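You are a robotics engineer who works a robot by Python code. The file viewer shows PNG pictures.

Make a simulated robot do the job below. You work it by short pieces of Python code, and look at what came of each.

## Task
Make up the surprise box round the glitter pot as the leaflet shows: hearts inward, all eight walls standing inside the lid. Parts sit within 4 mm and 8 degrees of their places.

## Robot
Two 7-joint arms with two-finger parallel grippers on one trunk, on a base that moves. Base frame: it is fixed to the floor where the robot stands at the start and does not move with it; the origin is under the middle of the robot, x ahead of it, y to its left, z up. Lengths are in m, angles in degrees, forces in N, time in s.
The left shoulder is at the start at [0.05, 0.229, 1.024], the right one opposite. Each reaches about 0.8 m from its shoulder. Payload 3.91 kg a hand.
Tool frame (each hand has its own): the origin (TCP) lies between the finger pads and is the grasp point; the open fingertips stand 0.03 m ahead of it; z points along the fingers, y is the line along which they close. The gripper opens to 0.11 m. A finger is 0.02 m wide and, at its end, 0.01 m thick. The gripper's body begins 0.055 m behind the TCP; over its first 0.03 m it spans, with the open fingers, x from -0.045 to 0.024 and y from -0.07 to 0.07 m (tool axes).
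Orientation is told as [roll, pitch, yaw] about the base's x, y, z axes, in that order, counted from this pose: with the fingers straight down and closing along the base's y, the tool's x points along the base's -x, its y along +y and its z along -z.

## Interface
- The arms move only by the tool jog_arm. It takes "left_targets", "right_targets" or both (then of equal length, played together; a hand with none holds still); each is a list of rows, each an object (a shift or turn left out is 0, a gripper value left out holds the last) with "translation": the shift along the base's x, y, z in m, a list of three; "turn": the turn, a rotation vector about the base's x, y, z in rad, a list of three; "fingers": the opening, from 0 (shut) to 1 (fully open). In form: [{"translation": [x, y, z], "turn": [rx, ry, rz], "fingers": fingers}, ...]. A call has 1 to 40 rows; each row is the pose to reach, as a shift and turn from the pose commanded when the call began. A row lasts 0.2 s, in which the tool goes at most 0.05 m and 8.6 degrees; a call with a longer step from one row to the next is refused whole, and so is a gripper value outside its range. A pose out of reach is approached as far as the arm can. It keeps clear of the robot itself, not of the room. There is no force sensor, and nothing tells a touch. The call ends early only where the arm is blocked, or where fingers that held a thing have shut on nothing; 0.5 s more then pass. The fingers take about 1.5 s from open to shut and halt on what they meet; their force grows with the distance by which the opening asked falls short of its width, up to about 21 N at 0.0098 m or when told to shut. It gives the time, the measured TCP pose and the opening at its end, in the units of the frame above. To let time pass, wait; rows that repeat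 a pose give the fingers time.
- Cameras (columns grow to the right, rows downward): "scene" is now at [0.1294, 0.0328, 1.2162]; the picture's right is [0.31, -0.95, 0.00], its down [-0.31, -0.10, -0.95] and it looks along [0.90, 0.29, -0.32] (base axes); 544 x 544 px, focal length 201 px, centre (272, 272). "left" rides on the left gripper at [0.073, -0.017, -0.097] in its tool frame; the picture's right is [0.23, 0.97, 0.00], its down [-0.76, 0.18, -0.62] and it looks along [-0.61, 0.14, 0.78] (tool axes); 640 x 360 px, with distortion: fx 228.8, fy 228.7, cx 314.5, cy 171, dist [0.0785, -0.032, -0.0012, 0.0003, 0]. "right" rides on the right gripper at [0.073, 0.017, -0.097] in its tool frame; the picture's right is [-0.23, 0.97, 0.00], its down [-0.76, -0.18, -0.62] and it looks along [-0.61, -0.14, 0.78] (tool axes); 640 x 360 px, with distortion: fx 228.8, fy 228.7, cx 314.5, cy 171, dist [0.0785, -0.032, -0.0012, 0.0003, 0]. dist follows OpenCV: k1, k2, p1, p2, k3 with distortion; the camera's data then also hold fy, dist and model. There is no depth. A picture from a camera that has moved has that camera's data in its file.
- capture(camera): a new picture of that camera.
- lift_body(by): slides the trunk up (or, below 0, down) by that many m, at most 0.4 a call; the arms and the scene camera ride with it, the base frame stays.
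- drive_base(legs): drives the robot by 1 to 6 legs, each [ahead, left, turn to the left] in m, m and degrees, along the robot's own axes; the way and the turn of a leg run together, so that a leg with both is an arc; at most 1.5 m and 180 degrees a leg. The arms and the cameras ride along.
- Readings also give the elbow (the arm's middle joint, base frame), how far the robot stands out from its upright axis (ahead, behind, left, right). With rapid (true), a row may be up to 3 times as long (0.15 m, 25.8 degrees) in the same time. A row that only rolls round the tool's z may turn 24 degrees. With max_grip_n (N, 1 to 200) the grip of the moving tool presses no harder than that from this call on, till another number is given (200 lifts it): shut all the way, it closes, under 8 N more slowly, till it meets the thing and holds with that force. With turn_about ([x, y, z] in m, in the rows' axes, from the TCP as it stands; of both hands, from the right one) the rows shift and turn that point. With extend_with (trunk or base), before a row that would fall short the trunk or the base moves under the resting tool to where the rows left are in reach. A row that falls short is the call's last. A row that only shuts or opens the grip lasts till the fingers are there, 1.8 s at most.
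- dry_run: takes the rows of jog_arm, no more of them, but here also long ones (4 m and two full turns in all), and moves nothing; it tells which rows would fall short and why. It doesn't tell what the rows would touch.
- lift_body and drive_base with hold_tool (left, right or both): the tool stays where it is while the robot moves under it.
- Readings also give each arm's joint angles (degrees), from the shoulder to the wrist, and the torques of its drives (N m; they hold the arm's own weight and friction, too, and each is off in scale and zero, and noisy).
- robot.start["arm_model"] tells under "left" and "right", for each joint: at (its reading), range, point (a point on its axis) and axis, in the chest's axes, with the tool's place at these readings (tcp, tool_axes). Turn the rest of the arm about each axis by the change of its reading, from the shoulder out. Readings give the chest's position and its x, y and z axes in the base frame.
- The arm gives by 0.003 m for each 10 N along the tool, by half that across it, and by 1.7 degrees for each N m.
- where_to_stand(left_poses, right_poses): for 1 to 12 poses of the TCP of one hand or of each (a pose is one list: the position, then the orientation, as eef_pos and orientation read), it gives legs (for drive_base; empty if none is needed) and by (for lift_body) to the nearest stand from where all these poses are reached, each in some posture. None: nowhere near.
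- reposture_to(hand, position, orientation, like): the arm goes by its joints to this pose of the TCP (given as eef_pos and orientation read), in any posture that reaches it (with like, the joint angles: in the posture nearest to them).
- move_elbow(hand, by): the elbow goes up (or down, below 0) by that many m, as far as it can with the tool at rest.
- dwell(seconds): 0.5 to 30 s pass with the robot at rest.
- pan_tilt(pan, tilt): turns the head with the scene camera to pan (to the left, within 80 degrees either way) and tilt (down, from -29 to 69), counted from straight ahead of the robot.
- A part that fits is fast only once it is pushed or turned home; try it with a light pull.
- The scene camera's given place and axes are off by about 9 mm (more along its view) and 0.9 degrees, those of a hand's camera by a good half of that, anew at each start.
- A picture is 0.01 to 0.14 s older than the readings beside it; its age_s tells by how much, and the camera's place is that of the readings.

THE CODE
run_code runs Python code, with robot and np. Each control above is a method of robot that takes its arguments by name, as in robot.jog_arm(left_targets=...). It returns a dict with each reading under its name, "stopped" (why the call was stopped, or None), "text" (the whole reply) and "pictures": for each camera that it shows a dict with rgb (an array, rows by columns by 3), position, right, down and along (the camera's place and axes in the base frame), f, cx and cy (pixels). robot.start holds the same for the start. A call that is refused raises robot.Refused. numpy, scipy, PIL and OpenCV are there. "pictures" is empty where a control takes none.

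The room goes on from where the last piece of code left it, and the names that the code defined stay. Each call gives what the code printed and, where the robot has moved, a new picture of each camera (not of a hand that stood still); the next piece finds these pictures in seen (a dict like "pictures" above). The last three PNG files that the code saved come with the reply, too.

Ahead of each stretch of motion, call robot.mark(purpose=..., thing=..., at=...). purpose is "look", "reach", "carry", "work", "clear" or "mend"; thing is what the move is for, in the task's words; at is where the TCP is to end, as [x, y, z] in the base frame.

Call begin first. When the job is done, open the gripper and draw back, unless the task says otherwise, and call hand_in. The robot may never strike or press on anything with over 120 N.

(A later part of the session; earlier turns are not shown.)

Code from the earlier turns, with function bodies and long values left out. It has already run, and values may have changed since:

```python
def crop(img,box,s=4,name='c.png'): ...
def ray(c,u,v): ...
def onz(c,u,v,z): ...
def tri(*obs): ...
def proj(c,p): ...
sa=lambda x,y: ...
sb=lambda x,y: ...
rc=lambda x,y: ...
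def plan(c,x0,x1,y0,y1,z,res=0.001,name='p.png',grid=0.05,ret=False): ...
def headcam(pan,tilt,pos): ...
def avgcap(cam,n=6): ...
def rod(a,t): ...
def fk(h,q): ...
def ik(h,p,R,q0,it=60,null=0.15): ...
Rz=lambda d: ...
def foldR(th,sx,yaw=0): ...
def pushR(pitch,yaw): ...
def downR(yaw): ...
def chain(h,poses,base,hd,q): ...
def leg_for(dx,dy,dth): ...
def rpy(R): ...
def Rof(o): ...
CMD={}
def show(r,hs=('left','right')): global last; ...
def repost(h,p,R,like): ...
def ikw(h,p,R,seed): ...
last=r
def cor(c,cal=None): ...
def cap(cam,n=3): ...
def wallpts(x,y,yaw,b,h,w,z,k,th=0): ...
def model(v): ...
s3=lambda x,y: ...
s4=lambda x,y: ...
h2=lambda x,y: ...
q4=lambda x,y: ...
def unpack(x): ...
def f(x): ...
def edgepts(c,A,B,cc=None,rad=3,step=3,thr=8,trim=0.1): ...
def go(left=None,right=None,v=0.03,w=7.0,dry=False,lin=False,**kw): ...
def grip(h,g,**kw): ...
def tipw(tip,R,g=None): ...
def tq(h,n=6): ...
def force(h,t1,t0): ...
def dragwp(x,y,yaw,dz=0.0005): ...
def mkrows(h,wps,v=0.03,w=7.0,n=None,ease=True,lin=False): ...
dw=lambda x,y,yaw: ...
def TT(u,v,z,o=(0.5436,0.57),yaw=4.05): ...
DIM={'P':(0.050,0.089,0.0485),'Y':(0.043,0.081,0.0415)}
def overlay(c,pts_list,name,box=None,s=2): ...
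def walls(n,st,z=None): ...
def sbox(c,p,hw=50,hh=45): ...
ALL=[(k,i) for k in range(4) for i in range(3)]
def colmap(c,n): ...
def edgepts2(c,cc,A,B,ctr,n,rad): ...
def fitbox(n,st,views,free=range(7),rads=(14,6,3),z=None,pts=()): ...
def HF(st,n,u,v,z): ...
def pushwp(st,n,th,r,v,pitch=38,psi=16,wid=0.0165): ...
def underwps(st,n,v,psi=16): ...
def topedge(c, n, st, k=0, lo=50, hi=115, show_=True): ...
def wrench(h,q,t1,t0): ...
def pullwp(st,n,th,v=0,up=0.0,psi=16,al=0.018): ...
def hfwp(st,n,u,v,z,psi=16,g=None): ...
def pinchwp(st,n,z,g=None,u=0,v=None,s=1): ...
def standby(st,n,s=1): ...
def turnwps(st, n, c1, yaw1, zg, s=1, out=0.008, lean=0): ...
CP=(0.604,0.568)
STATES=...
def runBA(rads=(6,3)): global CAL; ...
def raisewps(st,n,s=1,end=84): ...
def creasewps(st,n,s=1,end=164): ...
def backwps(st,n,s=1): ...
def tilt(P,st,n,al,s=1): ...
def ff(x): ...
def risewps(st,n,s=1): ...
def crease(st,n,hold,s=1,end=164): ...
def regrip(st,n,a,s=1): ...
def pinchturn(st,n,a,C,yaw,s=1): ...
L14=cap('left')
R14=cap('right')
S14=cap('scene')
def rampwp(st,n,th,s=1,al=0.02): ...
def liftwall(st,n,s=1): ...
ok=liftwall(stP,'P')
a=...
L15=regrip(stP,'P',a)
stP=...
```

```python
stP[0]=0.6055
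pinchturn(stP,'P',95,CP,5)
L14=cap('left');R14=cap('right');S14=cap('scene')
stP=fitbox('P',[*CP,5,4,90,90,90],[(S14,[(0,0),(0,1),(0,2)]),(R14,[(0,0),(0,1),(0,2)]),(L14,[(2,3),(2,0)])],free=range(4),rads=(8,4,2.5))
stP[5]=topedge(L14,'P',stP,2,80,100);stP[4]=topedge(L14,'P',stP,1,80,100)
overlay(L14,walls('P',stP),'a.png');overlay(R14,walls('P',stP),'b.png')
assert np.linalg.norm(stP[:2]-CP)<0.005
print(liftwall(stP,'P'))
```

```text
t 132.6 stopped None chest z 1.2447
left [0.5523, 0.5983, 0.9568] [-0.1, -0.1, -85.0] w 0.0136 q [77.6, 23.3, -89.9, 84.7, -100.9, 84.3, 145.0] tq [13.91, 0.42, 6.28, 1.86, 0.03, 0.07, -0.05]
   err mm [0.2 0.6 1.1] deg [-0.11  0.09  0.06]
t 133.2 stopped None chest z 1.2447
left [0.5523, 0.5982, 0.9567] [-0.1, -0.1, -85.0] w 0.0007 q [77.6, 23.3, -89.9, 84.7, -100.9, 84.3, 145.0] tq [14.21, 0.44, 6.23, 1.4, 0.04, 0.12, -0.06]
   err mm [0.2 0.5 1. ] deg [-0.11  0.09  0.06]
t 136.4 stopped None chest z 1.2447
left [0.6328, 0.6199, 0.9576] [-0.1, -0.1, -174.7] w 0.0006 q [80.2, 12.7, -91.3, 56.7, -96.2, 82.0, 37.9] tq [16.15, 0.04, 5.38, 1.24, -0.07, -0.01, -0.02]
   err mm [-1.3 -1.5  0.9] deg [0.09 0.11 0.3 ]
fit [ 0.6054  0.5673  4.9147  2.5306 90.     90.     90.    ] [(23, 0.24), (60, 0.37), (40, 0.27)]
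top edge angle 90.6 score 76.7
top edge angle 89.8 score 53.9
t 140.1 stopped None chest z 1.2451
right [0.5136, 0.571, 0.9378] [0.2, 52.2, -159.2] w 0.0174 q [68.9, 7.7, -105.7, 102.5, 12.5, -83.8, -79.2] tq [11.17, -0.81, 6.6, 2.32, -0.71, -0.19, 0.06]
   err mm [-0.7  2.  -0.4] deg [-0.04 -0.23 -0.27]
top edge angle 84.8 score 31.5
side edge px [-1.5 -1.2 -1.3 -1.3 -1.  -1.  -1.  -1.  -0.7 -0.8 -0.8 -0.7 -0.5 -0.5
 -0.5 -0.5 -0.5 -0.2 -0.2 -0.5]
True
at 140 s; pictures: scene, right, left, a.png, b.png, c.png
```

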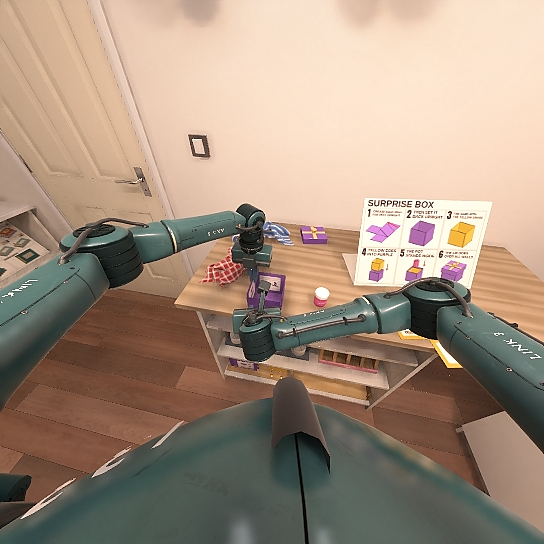

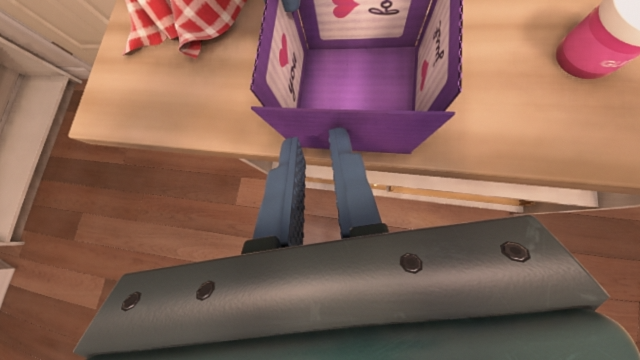

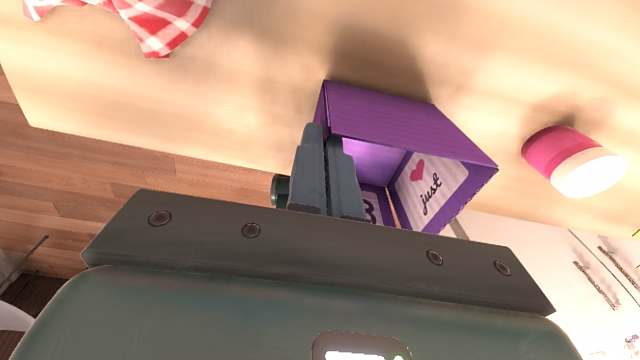

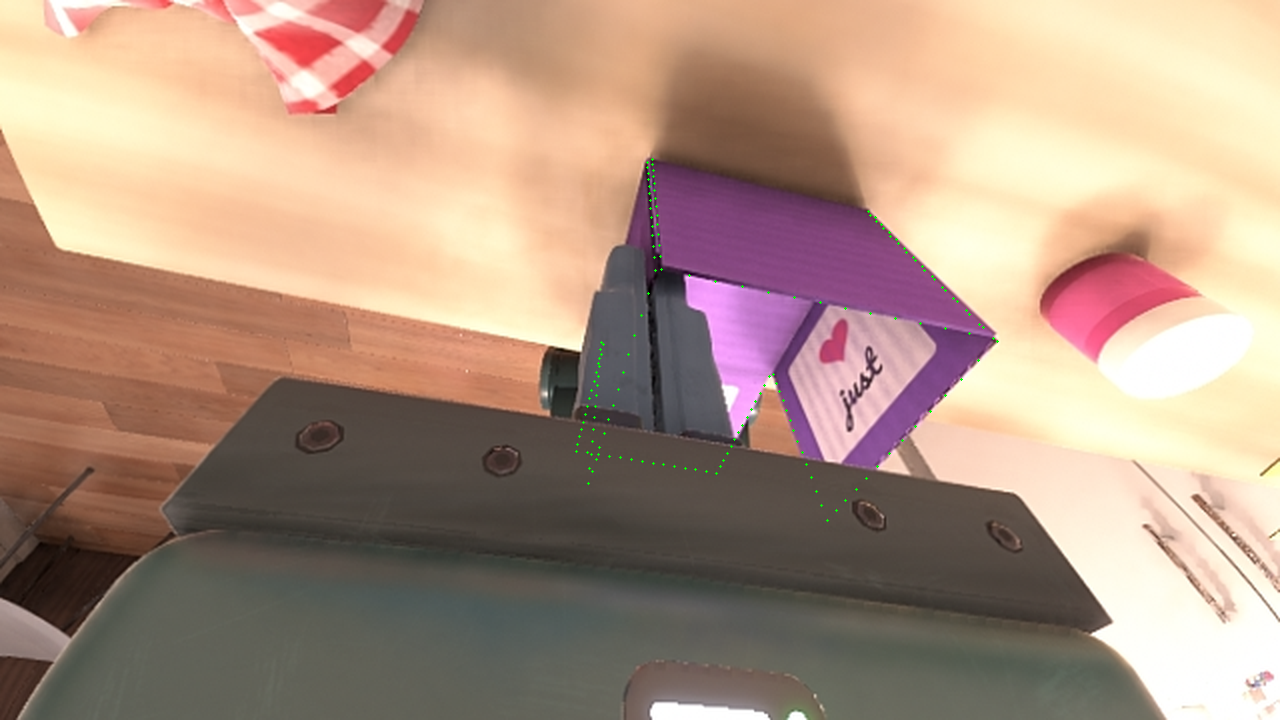

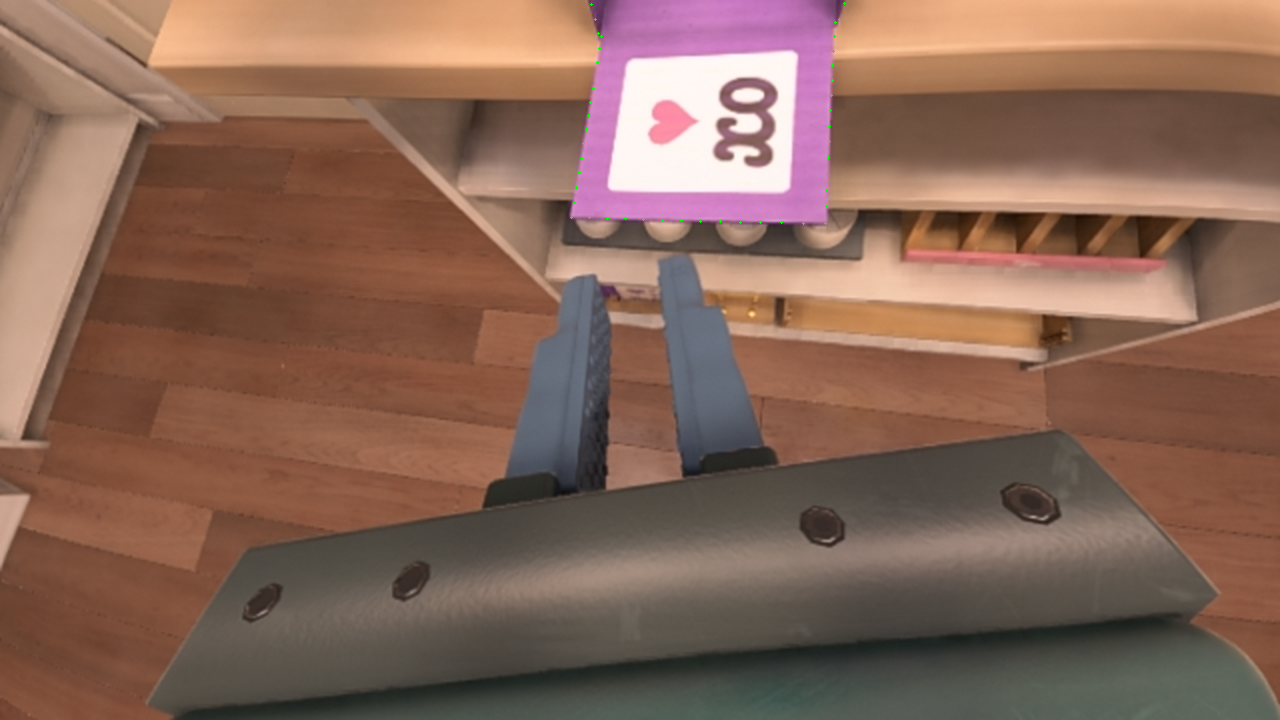

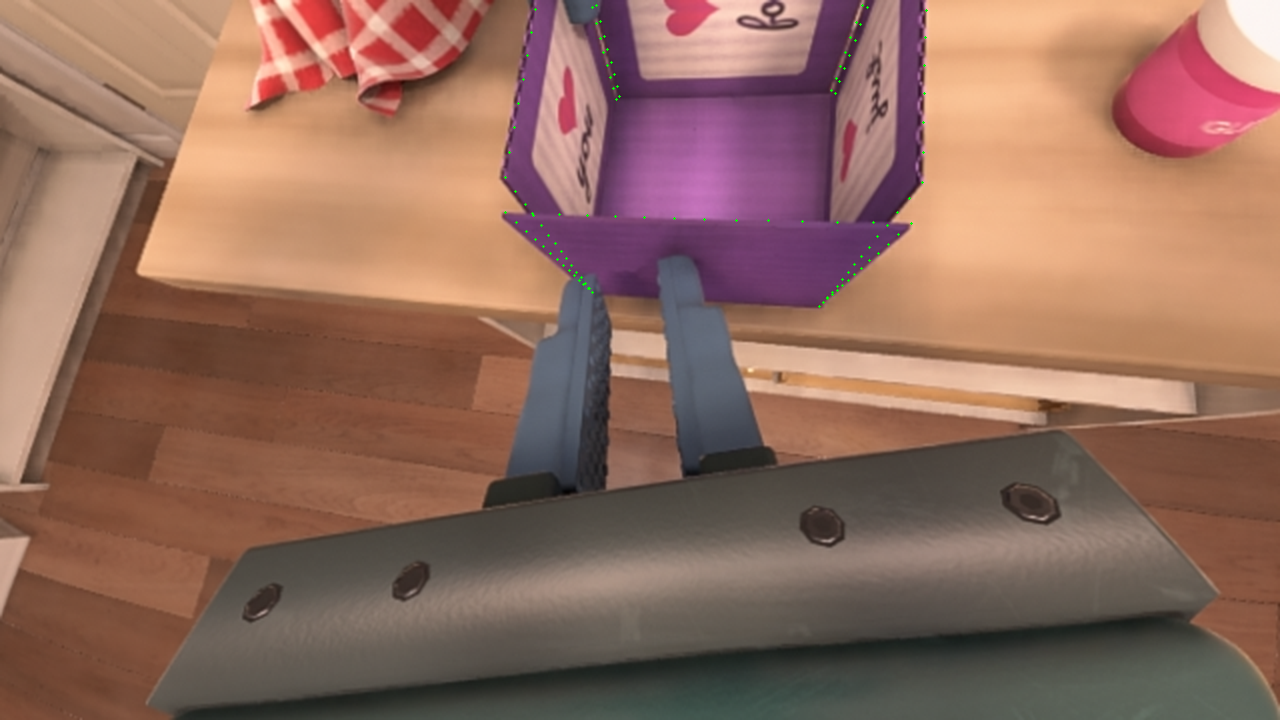

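```python
def crease4(st,n,hold,end=164,rr=0.043):
    nm={'P':'purple wall','Y':'yellow wall'}[n];h=DIM[n][1]
    cw=[pushwp(st,n,96,h-.033,0.011,37,14),pushwp(st,n,118,h-.04,0.002,34,10),pushwp(st,n,140,rr+.002,-0.003,32,8),pushwp(st,n,end,rr,-0.004,32,8)]
    robot.mark(purpose='work',thing=nm,at=list(cw[-1][0]))
    go(right=cw[:1],v=0.008);c=cap('right');a=topedge(c,n,st,lo=85,hi=110);q=st.copy()
    if abs(a-96.5)>2.5:
        q[3]=a;overlay(c,walls(n,q),'a.png');raise RuntimeError('wall not where expected')
    go(right=cw[1:],v=0.013);robot.dwell(seconds=hold);c=cap('right');q[3]=162;overlay(c,walls(n,q),'a.png')
    bw=[cw[2],cw[1],cw[0],pushwp(st,n,74,h-.022,0.012)];robot.mark(purpose='clear',thing=nm,at=list(bw[-1][0]))
    go(right=bw,v=0.016);c=cap('right');q[3]=topedge(c,n,st,lo=76,hi=125);overlay(c,walls(n,q),'b.png');return c,q[3]
Rc2,a=crease4(stP,'P',5)
```

```text
t 141.1 stopped None chest z 1.2451
right [0.5284, 0.5659, 0.9382] [0.4, 52.9, -160.8] w 0.0174 q [69.0, 8.3, -105.5, 100.8, 12.0, -83.2, -78.9] tq [12.05, -0.05, 6.71, 2.27, -0.63, -0.19, 0.07]
   err mm [-0.  -0.   1.3] deg [-0.26  0.02 -0.03]
top edge angle 96.8 score 31.5
t 142.7 stopped None chest z 1.2451
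right [0.57, 0.5553, 0.8979] [0.2, 58.3, -167.1] w 0.0175 q [64.8, 6.9, -108.1, 89.3, 4.0, -80.0, -73.2] tq [11.58, -0.73, 5.99, 1.99, -0.57, -0.15, 0.17]
   err mm [ 0.4 -1.4  1. ] deg [-0.04 -0.32 -0.18]
t 149.6 stopped None chest z 1.2451
right [0.4993, 0.5641, 0.9425] [0.1, 52.3, -159.3] w 0.0175 q [68.1, 8.5, -105.5, 106.1, 11.4, -86.9, -78.8] tq [11.22, -0.71, 6.55, 2.03, -0.58, -0.19, 0.19]
   err mm [-2.4  0.2  0.8] deg [ 0.05 -0.3  -0.29]
top edge angle 109.6 score 29.2
at 150 s; pictures: scene, right, a.png, b.png
```

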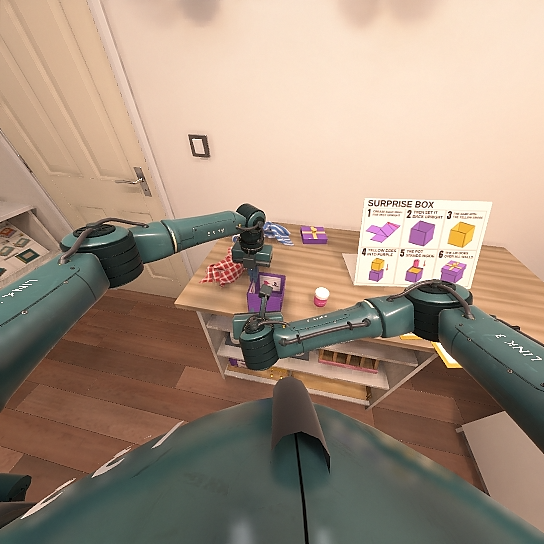

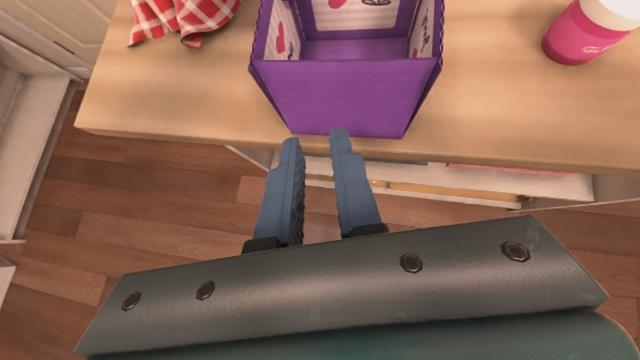

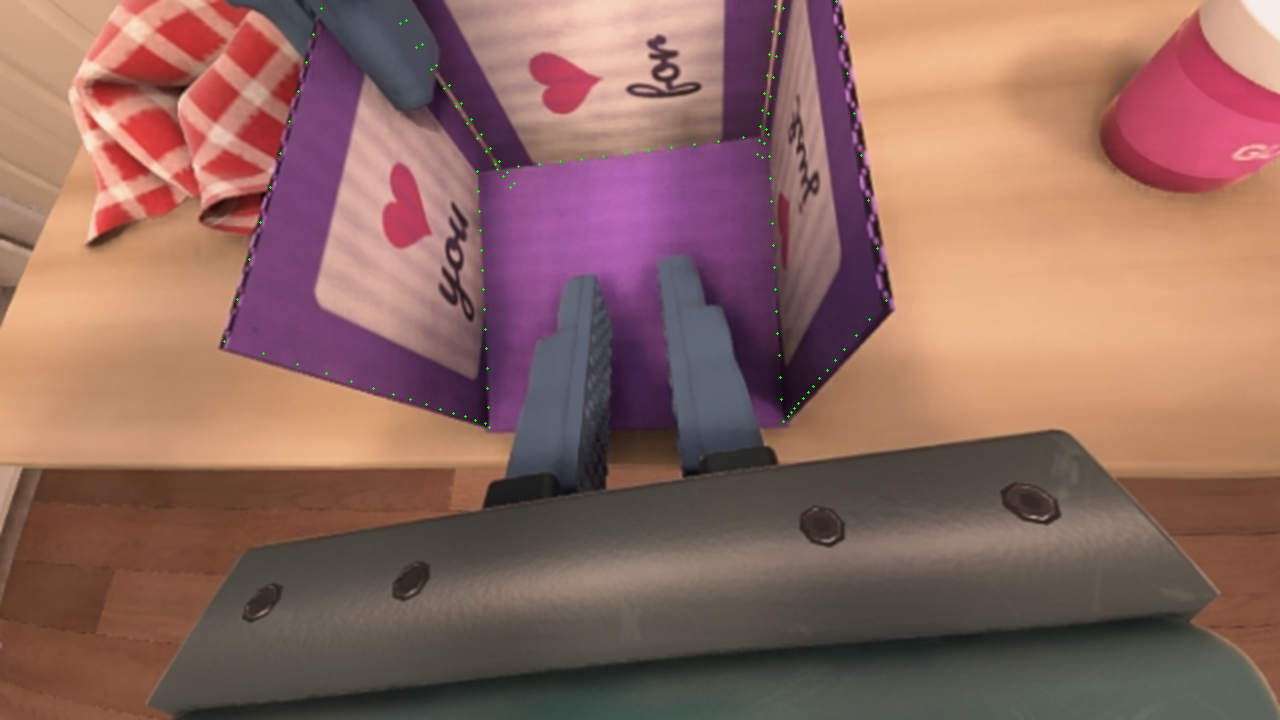

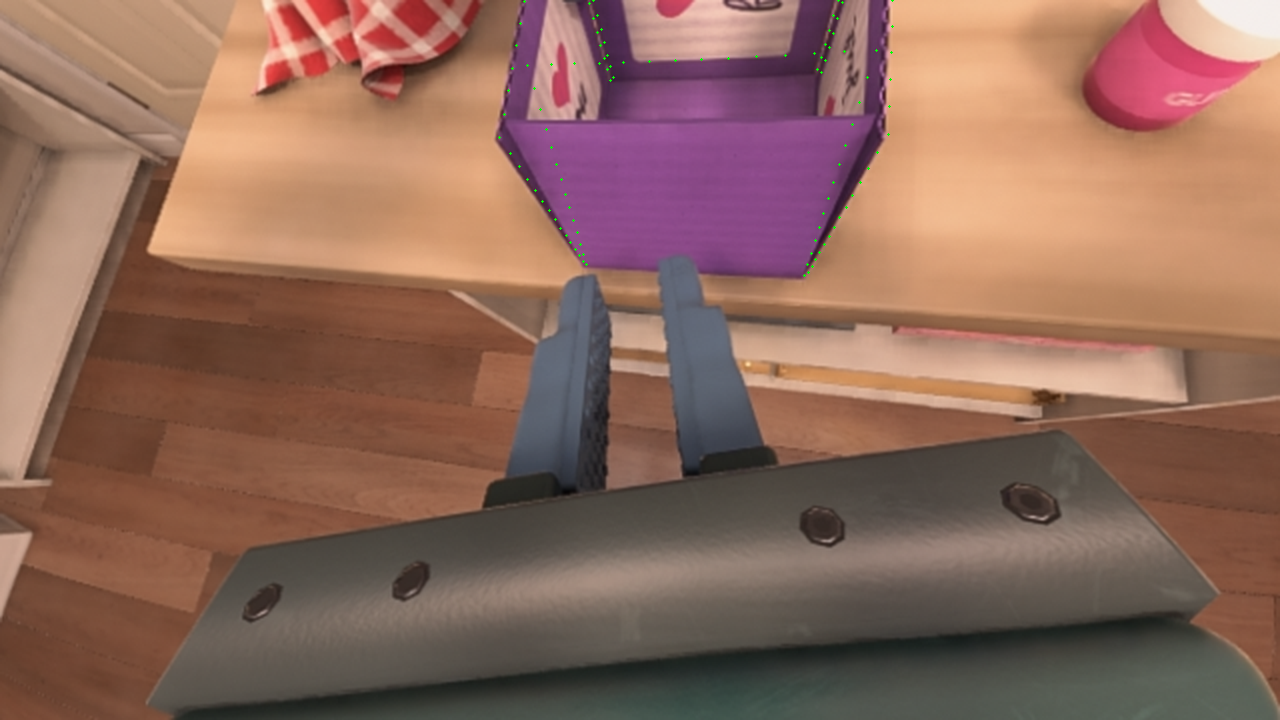

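```python
topedge(Rc2,'P',stP,lo=88,hi=102)
robot.mark(purpose='work',thing='purple wall',at=list(pullwp(stP,'P',88,al=0.013)[0]))
r=go(right=[hfwp(stP,'P',-0.018,0.003,0.097),hfwp(stP,'P',0.004,-0.003,0.107),pullwp(stP,'P',96,-0.008,up=0.007,al=0.013)],v=0.016)
r=go(right=[pullwp(stP,'P',88.5,-0.008,al=0.013)],v=0.007)
Rb=cap('right');s=stP.copy();s[3]=topedge(Rb,'P',stP,lo=78,hi=96);overlay(Rb,walls('P',s),'a.png',(200,40,440,230),5);
```

```text
top edge angle 94.8 score 27.1
t 151.4 stopped None chest z 1.2451
right [0.5619, 0.5541, 0.9775] [0.3, 52.2, -159.3] w 0.0175 q [73.3, 13.5, -100.8, 103.1, 17.3, -79.4, -85.5] tq [11.79, -0.33, 6.97, 1.88, -0.72, -0.1, 0.18]
   err mm [-0.6 -0.8  2.5] deg [-0.1  -0.25 -0.45]
t 152.6 stopped None chest z 1.2451
right [0.5469, 0.553, 0.9727] [-0.4, 52.3, -159.6] w 0.0174 q [72.3, 13.3, -101.5, 105.4, 16.1, -81.5, -83.9] tq [10.31, -0.48, 5.43, 2.38, -0.26, -0.19, 0.13]
   err mm [0.1 0.6 2.8] deg [ 0.34 -0.19 -0.2 ]
top edge angle 88.6 score 19.1
at 153 s; pictures: scene, right, a.png
```

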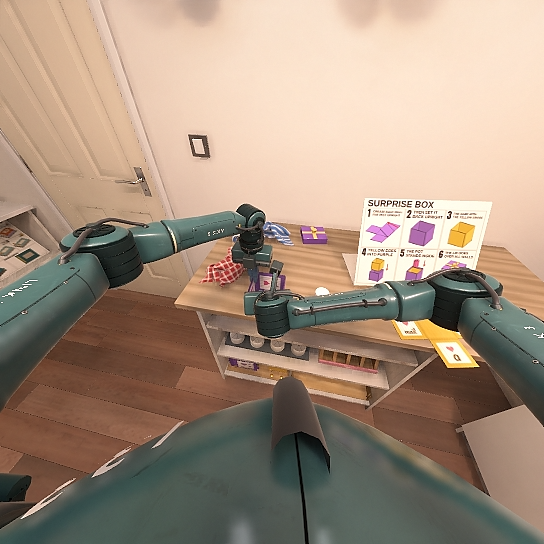

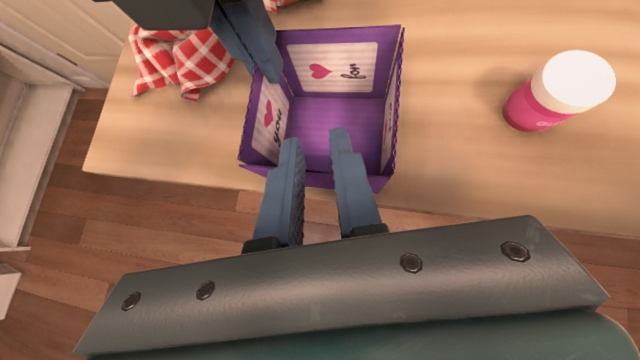

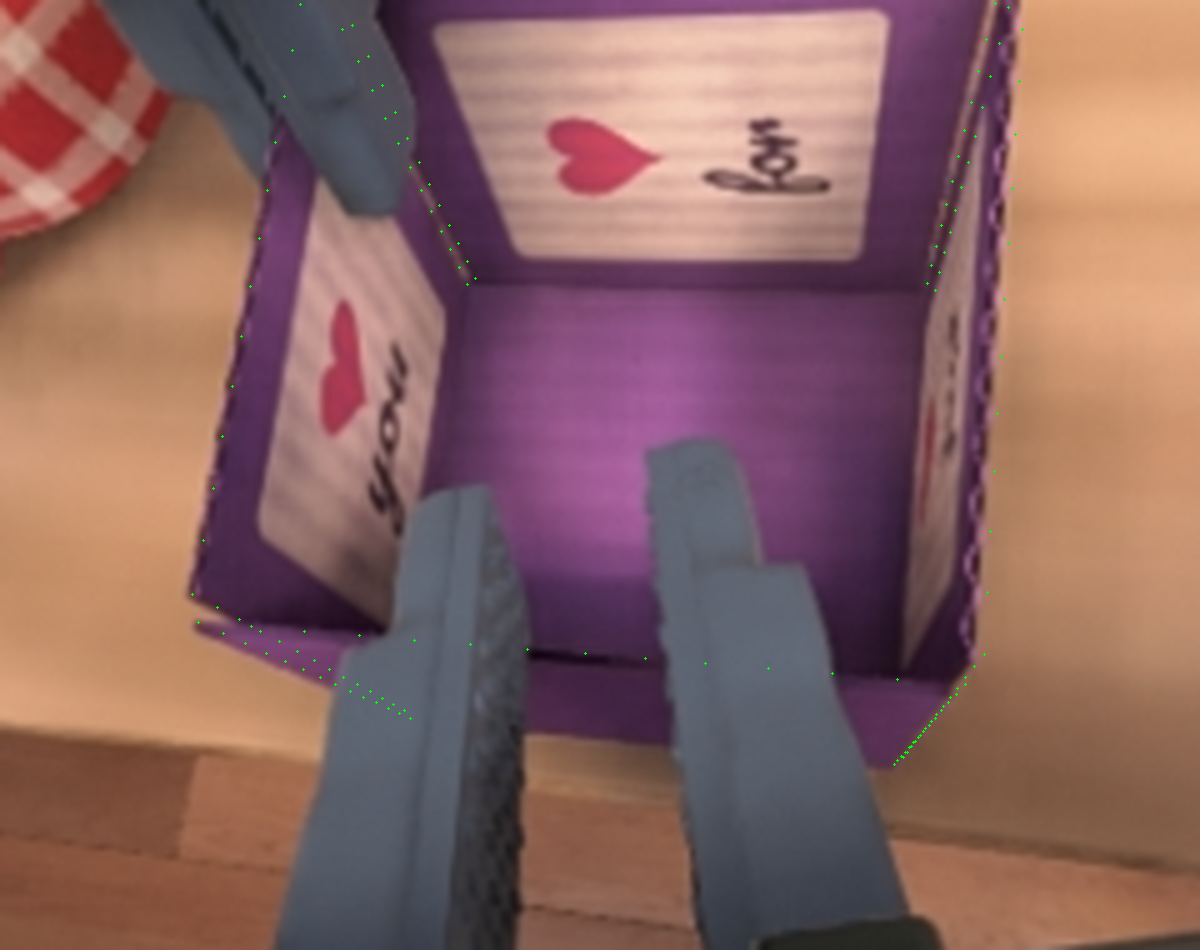

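```python
p,R=CMD['right'];ux=Rz(stP[2])[:,0]
r=go(right=[(p-0.0065*ux+[0,0,0.001],R,None)],v=0.007)
p,R=CMD['right']
robot.mark(purpose='clear',thing='purple wall',at=list(hfwp(stP,'P',-0.05,-0.01,0.12)[0]))
r=go(right=[(p+[0,0,0.018],R,None),hfwp(stP,'P',-0.05,-0.01,0.12)],v=0.018)
Rb=cap('right');stP[3]=topedge(Rb,'P',stP,lo=78,hi=92);stP[4]=topedge(Rb,'P',stP,1,lo=86,hi=96);overlay(Rb,walls('P',stP),'a.png',(220,0,460,160),5)
p,R=CMD['left'];robot.mark(purpose='carry',thing='purple box',at=list(p+0.02*ux))
r=go(left=[(p+0.02*ux,R,0)],v=0.01);stP[:2]+=0.02*ux[:2]
p,R=CMD['left'];robot.mark(purpose='clear',thing='purple box',at=list(p+[-0.02,0,0.07]))
grip('left',0.22);r=go(left=[(p+[0,0,0.03],R,0.25),(p+[-0.02,0,0.07],R,0.4)],v=0.02)
L16=cap('left');S16=cap('scene');R16=cap('right')
stP=fitbox('P',stP,[(L16,[(2,3),(3,3)]),(R16,[(0,3)]),(S16,[(0,3),(1,3)])],free=[0,1,2],rads=(6,3))
for k in (1,2,3): stP[3+k]=topedge(L16,'P',stP,k,86,95)
overlay(L16,walls('P',stP),'b.png',(270,30,490,230),5);
```

```text
t 153.2 stopped None chest z 1.2451
right [0.5399, 0.5498, 0.9702] [-0.1, 51.9, -159.3] w 0.0175 q [72.0, 13.3, -101.7, 106.5, 15.9, -82.6, -83.5] tq [11.5, -0.6, 6.54, 2.04, -0.5, -0.27, 0.14]
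   err mm [-0.5 -2.  -0.7] deg [ 0.02  0.12 -0.14]
t 154.8 stopped None chest z 1.2444
right [0.4827, 0.5377, 1.0003] [-0.1, 51.9, -159.3] w 0.0175 q [73.6, 12.2, -101.8, 118.2, 17.5, -94.5, -79.6] tq [10.34, -0.77, 6.67, 1.75, -0.49, -0.24, 0.14]
   err mm [-1.2 -2.6  0.1] deg [ 0.02  0.12 -0.14]
top edge angle 83.6 score 28.0
top edge angle 89.8 score 76.7
t 156.0 stopped None chest z 1.2444
left [0.6543, 0.6223, 0.9564] [-0.1, -0.1, -175.2] w 0.0006 q [80.3, 8.3, -90.8, 46.9, -95.5, 82.0, 31.9] tq [16.79, -0.35, 4.51, 0.59, -0.02, -0.01, -0.07]
   err mm [ 0.3 -0.8 -0.3] deg [ 0.09  0.11 -0.2 ]
t 156.7 stopped None chest z 1.2444
left [0.6544, 0.6223, 0.9564] [-0.1, 0.0, -175.2] w 0.0242 q [80.3, 8.3, -90.8, 46.8, -95.5, 81.9, 31.9] tq [16.4, -0.23, 4.64, 1.0, 0.01, 0.09, -0.04]
   err mm [ 0.4 -0.8 -0.3] deg [ 0.1   0.01 -0.2 ]
t 158.3 stopped None chest z 1.2444
left [0.6334, 0.6215, 1.0269] [-0.2, 0.2, -175.2] w 0.0436 q [86.5, 14.5, -88.8, 60.6, -93.3, 88.6, 38.9] tq [15.87, -0.27, 5.59, 0.38, 0.09, 0.16, -0.12]
   err mm [-0.6 -1.6  0.2] deg [ 0.22 -0.18 -0.2 ]
fit [ 0.6247  0.5701  4.6979 83.6    89.8    90.6    90.    ] [(40, 0.02), (20, 0.23), (5, 0.25)]
top edge angle 89.8 score 121.0
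top edge angle 90.6 score 56.1
top edge angle 86.0 score 69.9
at 158 s; pictures: scene, right, left, a.png, b.png
```

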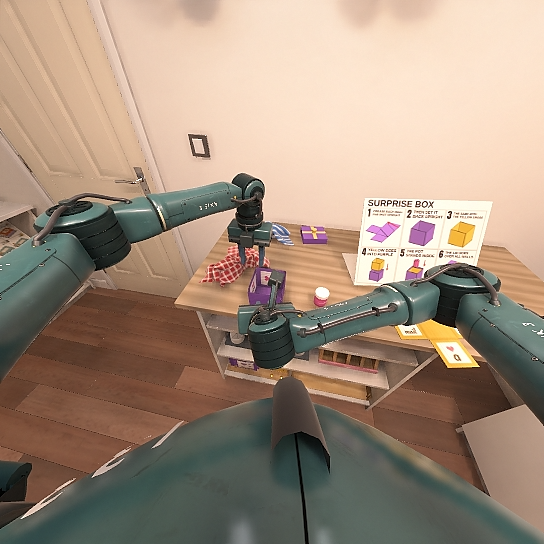

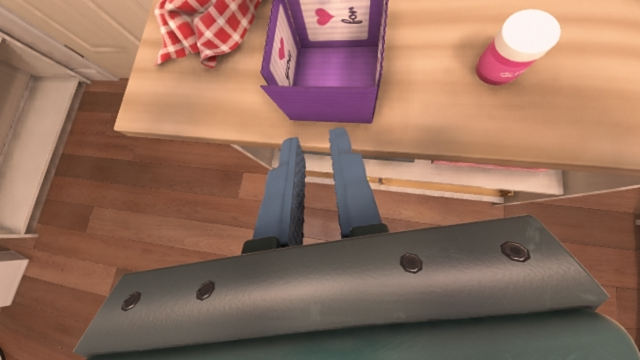

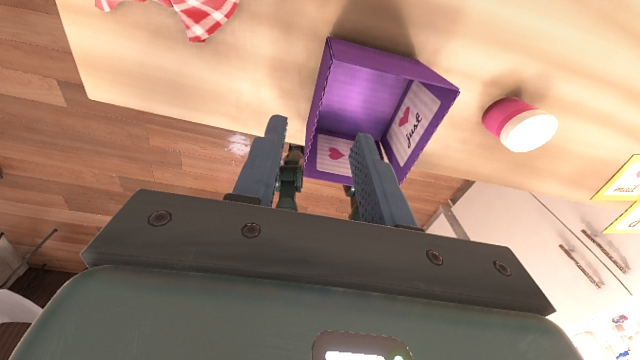

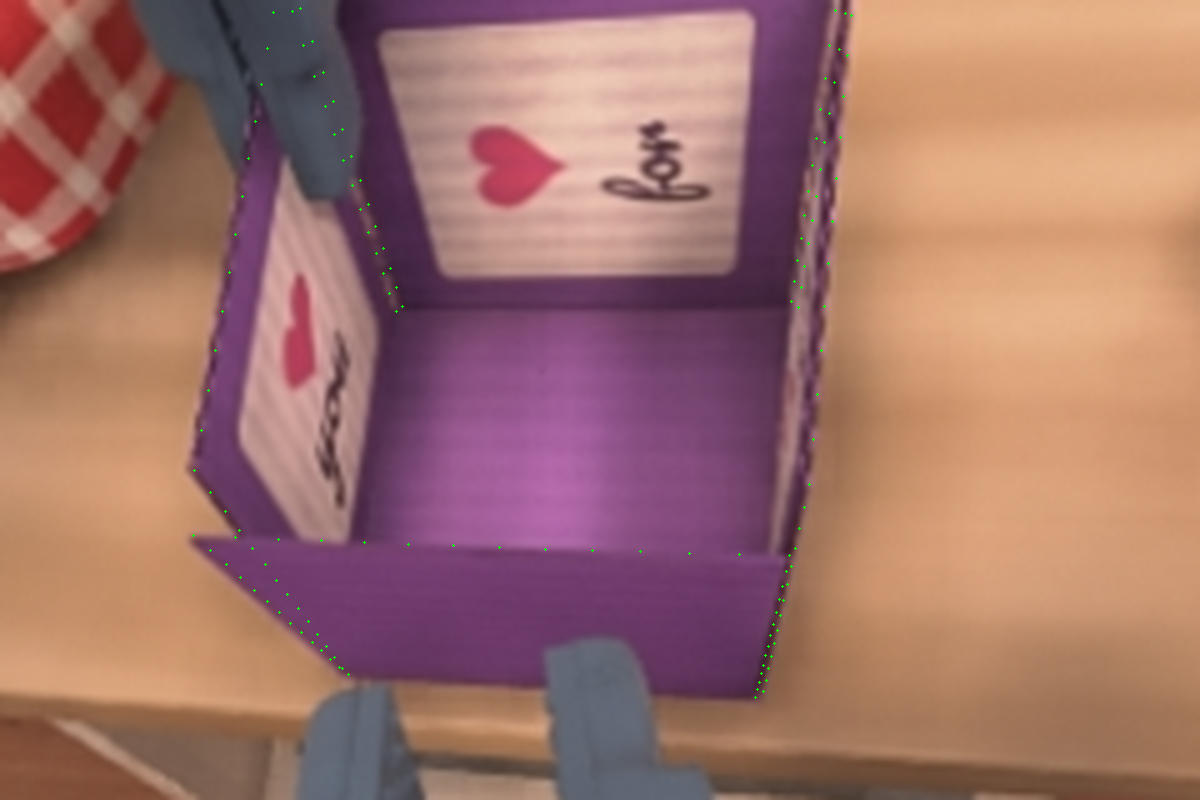

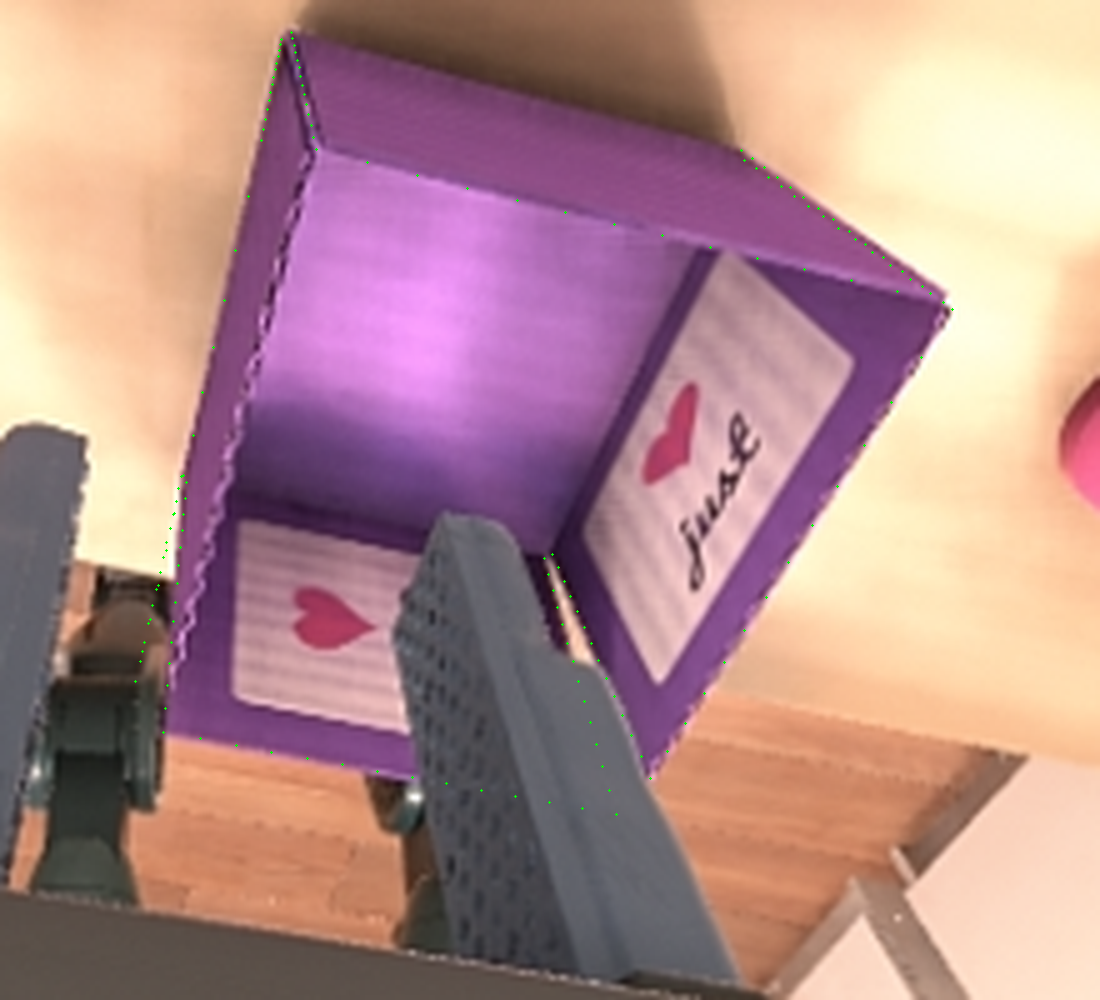

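```python
stP[6]=90
def drive_to(x,y,hd,**kw):
    x0,y0,h0=last['robot x, y, heading'];d=Rz(-h0)@[x-x0,y-y0,0]
    r=robot.drive_base(legs=[[float(a) for a in leg_for(d[0],d[1],hd-h0)]],**kw)
    x1,y1,h1=r['robot x, y, heading'];Q=Rz(h1-h0)
    for h in CMD: CMD[h]=(Q@(CMD[h][0]-[x0,y0,0])+[x1,y1,0],Q@CMD[h][1])
    print(r['robot x, y, heading']);show(r);return r
robot.mark(purpose='reach',thing='yellow cross',at=[0.705,0.064,0.892])
r=drive_to(0.135,-0.05,last['robot x, y, heading'][2])
L17=cap('left');R17=cap('right');S17=cap('scene')
stY=fitbox('Y',STATES['Y0'][1],[(L17,ALL),(R17,[(0,0),(0,1),(0,2),(1,0),(3,2),(1,1),(3,1)])],free=[0,1,2],rads=(8,4,2.5))
overlay(L17,walls('Y',stY),'a.png');overlay(R17,walls('Y',stY),'b.png');
```

```text
[0.1393, -0.0472, 12.5]
t 162.7 stopped None chest z 1.2429
left [0.6835, 0.159, 1.0261] [-0.1, 0.2, -174.6] w 0.0436 q [86.5, 14.5, -88.8, 60.5, -93.3, 88.6, 38.8] tq [16.18, 0.31, 5.59, 0.84, -0.02, 0.07, -0.06]
   err mm [-2.4 -3.5 -0.6] deg [ 0.12 -0.19 -0.2 ]
right [0.5341, 0.0745, 1.0018] [0.0, 51.9, -158.8] w 0.0175 q [73.6, 12.2, -101.7, 118.2, 17.6, -94.4, -79.6] tq [11.13, -0.05, 6.71, 1.97, -0.58, -0.25, 0.11]
   err mm [-2.6 -3.6  1.6] deg [-0.04  0.09 -0.31]
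fit [ 0.6599  0.0511 16.6109 -0.2736 -0.2198 -0.1631  0.6328] [(180, 0.24), (107, 0.24)]
at 163 s; pictures: scene, right, left, a.png, b.png
```

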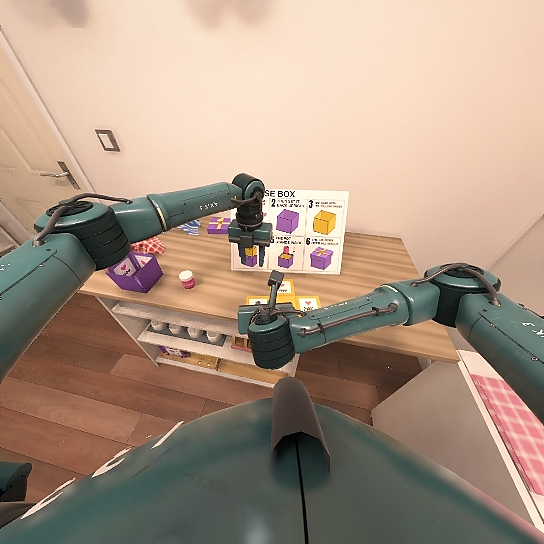

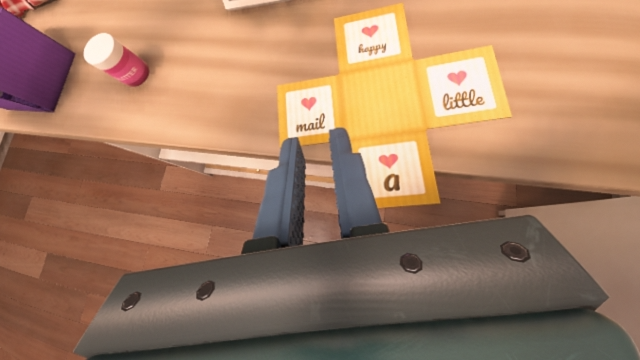

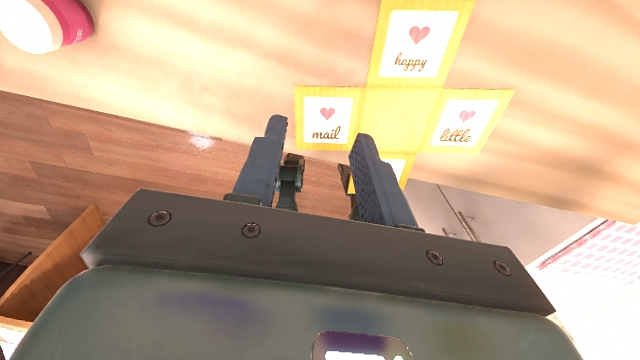

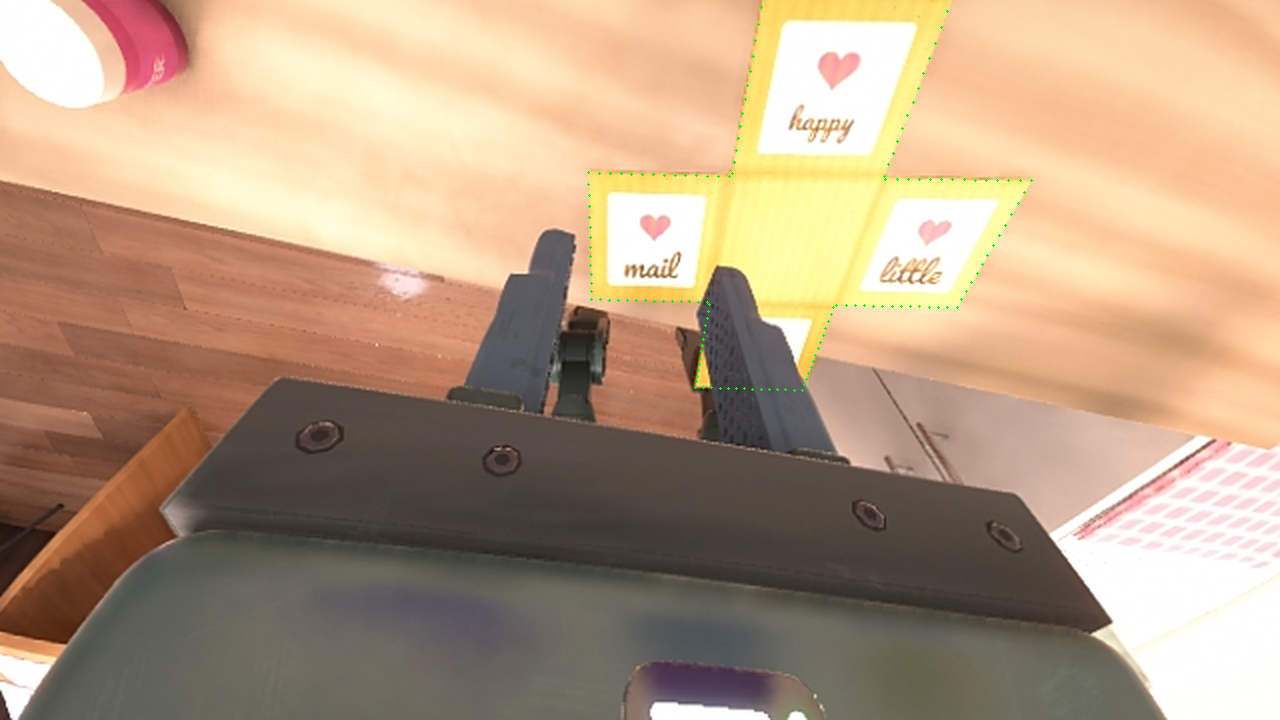

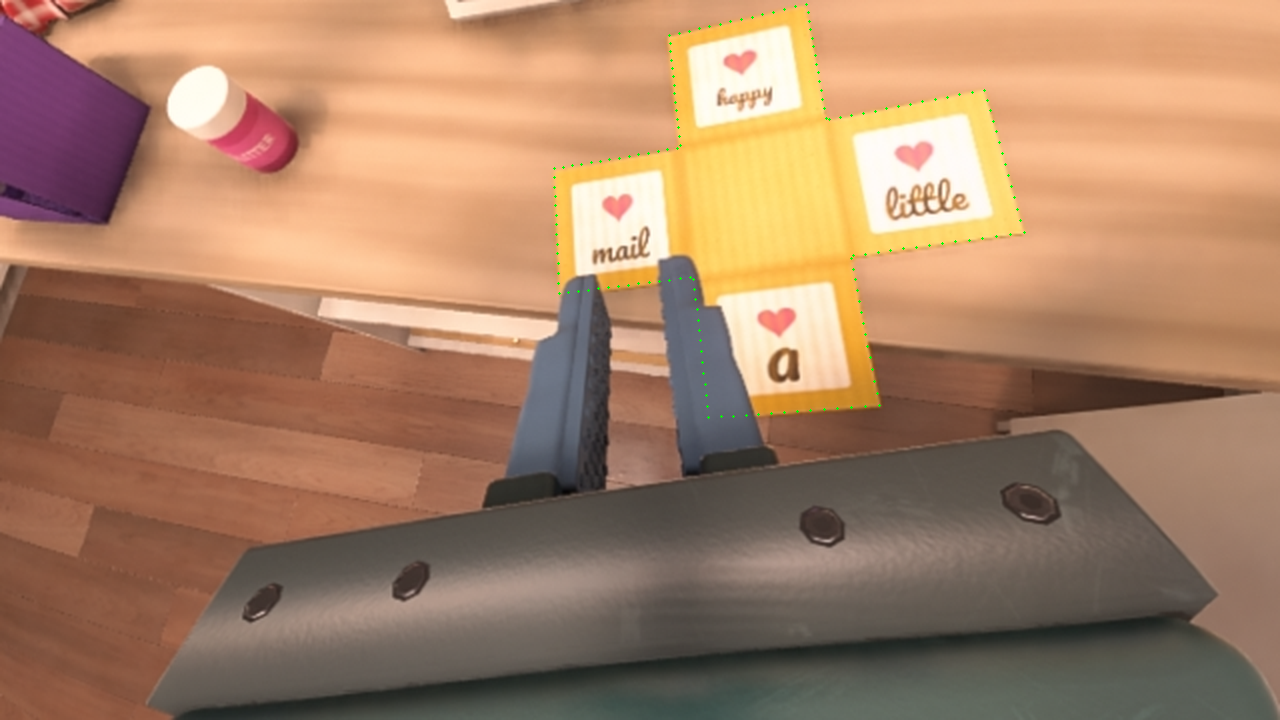

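```python
def sync():
    for h in ('left','right'): CMD[h]=(np.array(last[h+'_eef_pos']),Rof(last[h+'_orientation']))
sync();stY[3:]=0
RH=pushR(86,stY[2]);th=HF(stY,'Y',0.094,0,0)
wL=[tipw(th+[-0.002,0.003,0.04],RH,0.35),tipw(th+[0,0,0.008],RH)]
go(left=wL+[tipw(th+[0,0,-0.002],RH)],right=[standby(stY,'Y')],dry=True)
robot.mark(purpose='reach',thing='yellow cross',at=list(tipw(th,RH)[0]))
r=go(left=wL,right=[standby(stY,'Y')],v=0.025);TL0=tq('left')
r=go(left=[tipw(th+[0,0,-0.0018],RH)],v=0.007);print(force('left',tq('left'),TL0))
```

```text
8 every row is in reach
t 164.8 stopped None chest z 1.2432
left [0.7072, 0.0639, 0.9019] [-0.1, 4.2, -163.5] w 0.0407 q [74.9, -6.0, -93.9, 37.4, -100.9, 74.1, 49.6] tq [15.48, -0.98, 3.6, 1.36, -0.07, -0.04, -0.07]
   err mm [ 1.6 -0.8  2.3] deg [ 0.15 -0.16 -0.1 ]
right [0.4788, 0.0021, 0.9142] [-0.2, 52.0, -147.6] w 0.0175 q [66.5, 24.5, -120.0, 127.9, -4.7, -84.8, -75.3] tq [8.66, 0.1, 4.82, 3.33, -0.67, -0.32, 0.16]
   err mm [-0.4  1.3 -1. ] deg [ 0.1   0.07 -0.05]
t 165.7 stopped None chest z 1.2433
left [0.7072, 0.0651, 0.8919] [-0.1, 4.2, -163.5] w 0.0402 q [73.9, -6.6, -94.1, 35.8, -101.1, 73.2, 48.9] tq [15.07, -1.06, 3.54, 1.5, 0.02, -0.04, -0.05]
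   err mm [1.6 0.4 2.1] deg [ 0.15 -0.16 -0.1 ]
[0.2 0.3 0.6]
at 166 s; pictures: scene, right, left
```

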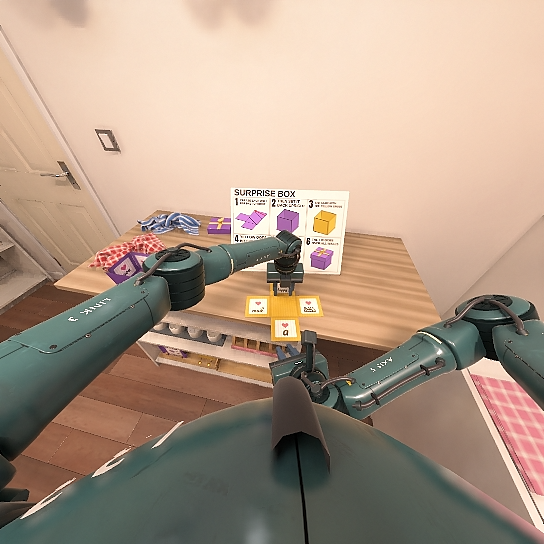

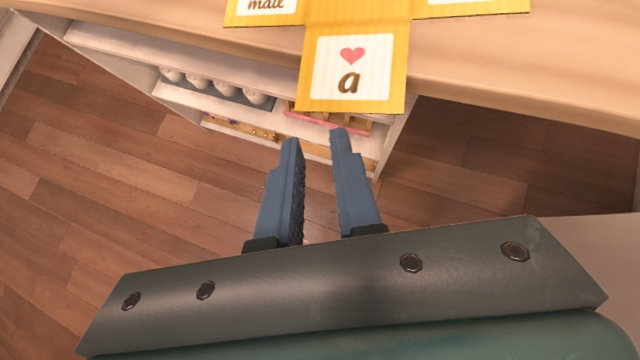

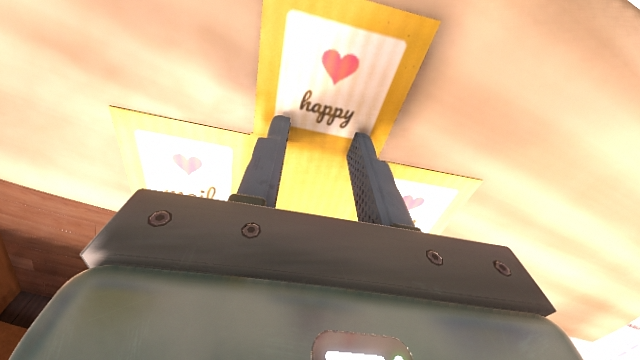

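```python
CMD['left']=(CMD['left'][0]+[0.001,0,0.0012],CMD['left'][1])
robot.mark(purpose='work',thing='yellow cross',at=list(tipw(th,RH)[0]))
r=go(left=[tipw(th+[0,0,-0.003],RH)],v=0.007);print(force('left',tq('left'),TL0))
ok=liftwall(stY,'Y');print(ok)
if ok: Rc2,a=crease(stY,'Y',5)
```

```text
t 166.2 stopped None chest z 1.2433
left [0.707, 0.0652, 0.892] [0.0, 4.3, -163.4] w 0.0402 q [73.9, -6.3, -94.2, 36.6, -101.2, 73.0, 49.3] tq [13.33, -0.61, 2.72, 1.26, 0.05, 0.29, -0.03]
   err mm [1.4 0.5 3.4] deg [ 0.09 -0.29 -0.01]
[ 1.3 -0.4  3.4]
t 169.8 stopped None chest z 1.2428
right [0.5793, 0.0314, 0.9274] [-0.2, 52.0, -147.6] w 0.0175 q [74.4, 25.7, -113.8, 114.9, 6.7, -67.5, -80.9] tq [11.6, 1.03, 6.66, 2.05, -0.6, -0.42, 0.08]
   err mm [ 0.2  1.  -1.8] deg [ 0.1   0.07 -0.05]
top edge angle 87.4 score 75.2
side edge px [-6.  -5.5 -5.  -3.  -2.  -2.5 -2.8  0.5  4.   5.2]
True
t 170.8 stopped None chest z 1.2428
right [0.5942, 0.0388, 0.929] [-0.1, 52.0, -147.6] w 0.0178 q [74.9, 24.8, -113.1, 111.8, 8.3, -65.3, -81.9] tq [12.0, 0.3, 7.3, 2.07, -0.61, -0.01, 0.12]
   err mm [ 0.3  1.7 -0.5] deg [ 0.05  0.03 -0.13]
top edge angle 85.4 score 9.7
Traceback (most recent call last):
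  File "code52", line 6, in <module>
    if ok: Rc2,a=crease(stY,'Y',5)
                 ~~~~~~^^^^^^^^^^^
  File "code41", line 8, in crease
    q=st.copy();q[3]=a;overlay(c,walls(n,q),'a.png');raise RuntimeError('wall not where expected')
                                                     ^^^^^^^^^^^^^^^^^^^^^^^^^^^^^^^^^^^^^^^^^^^^^
RuntimeError: wall not where expected
at 171 s; pictures: scene, right, c.png, a.png
```

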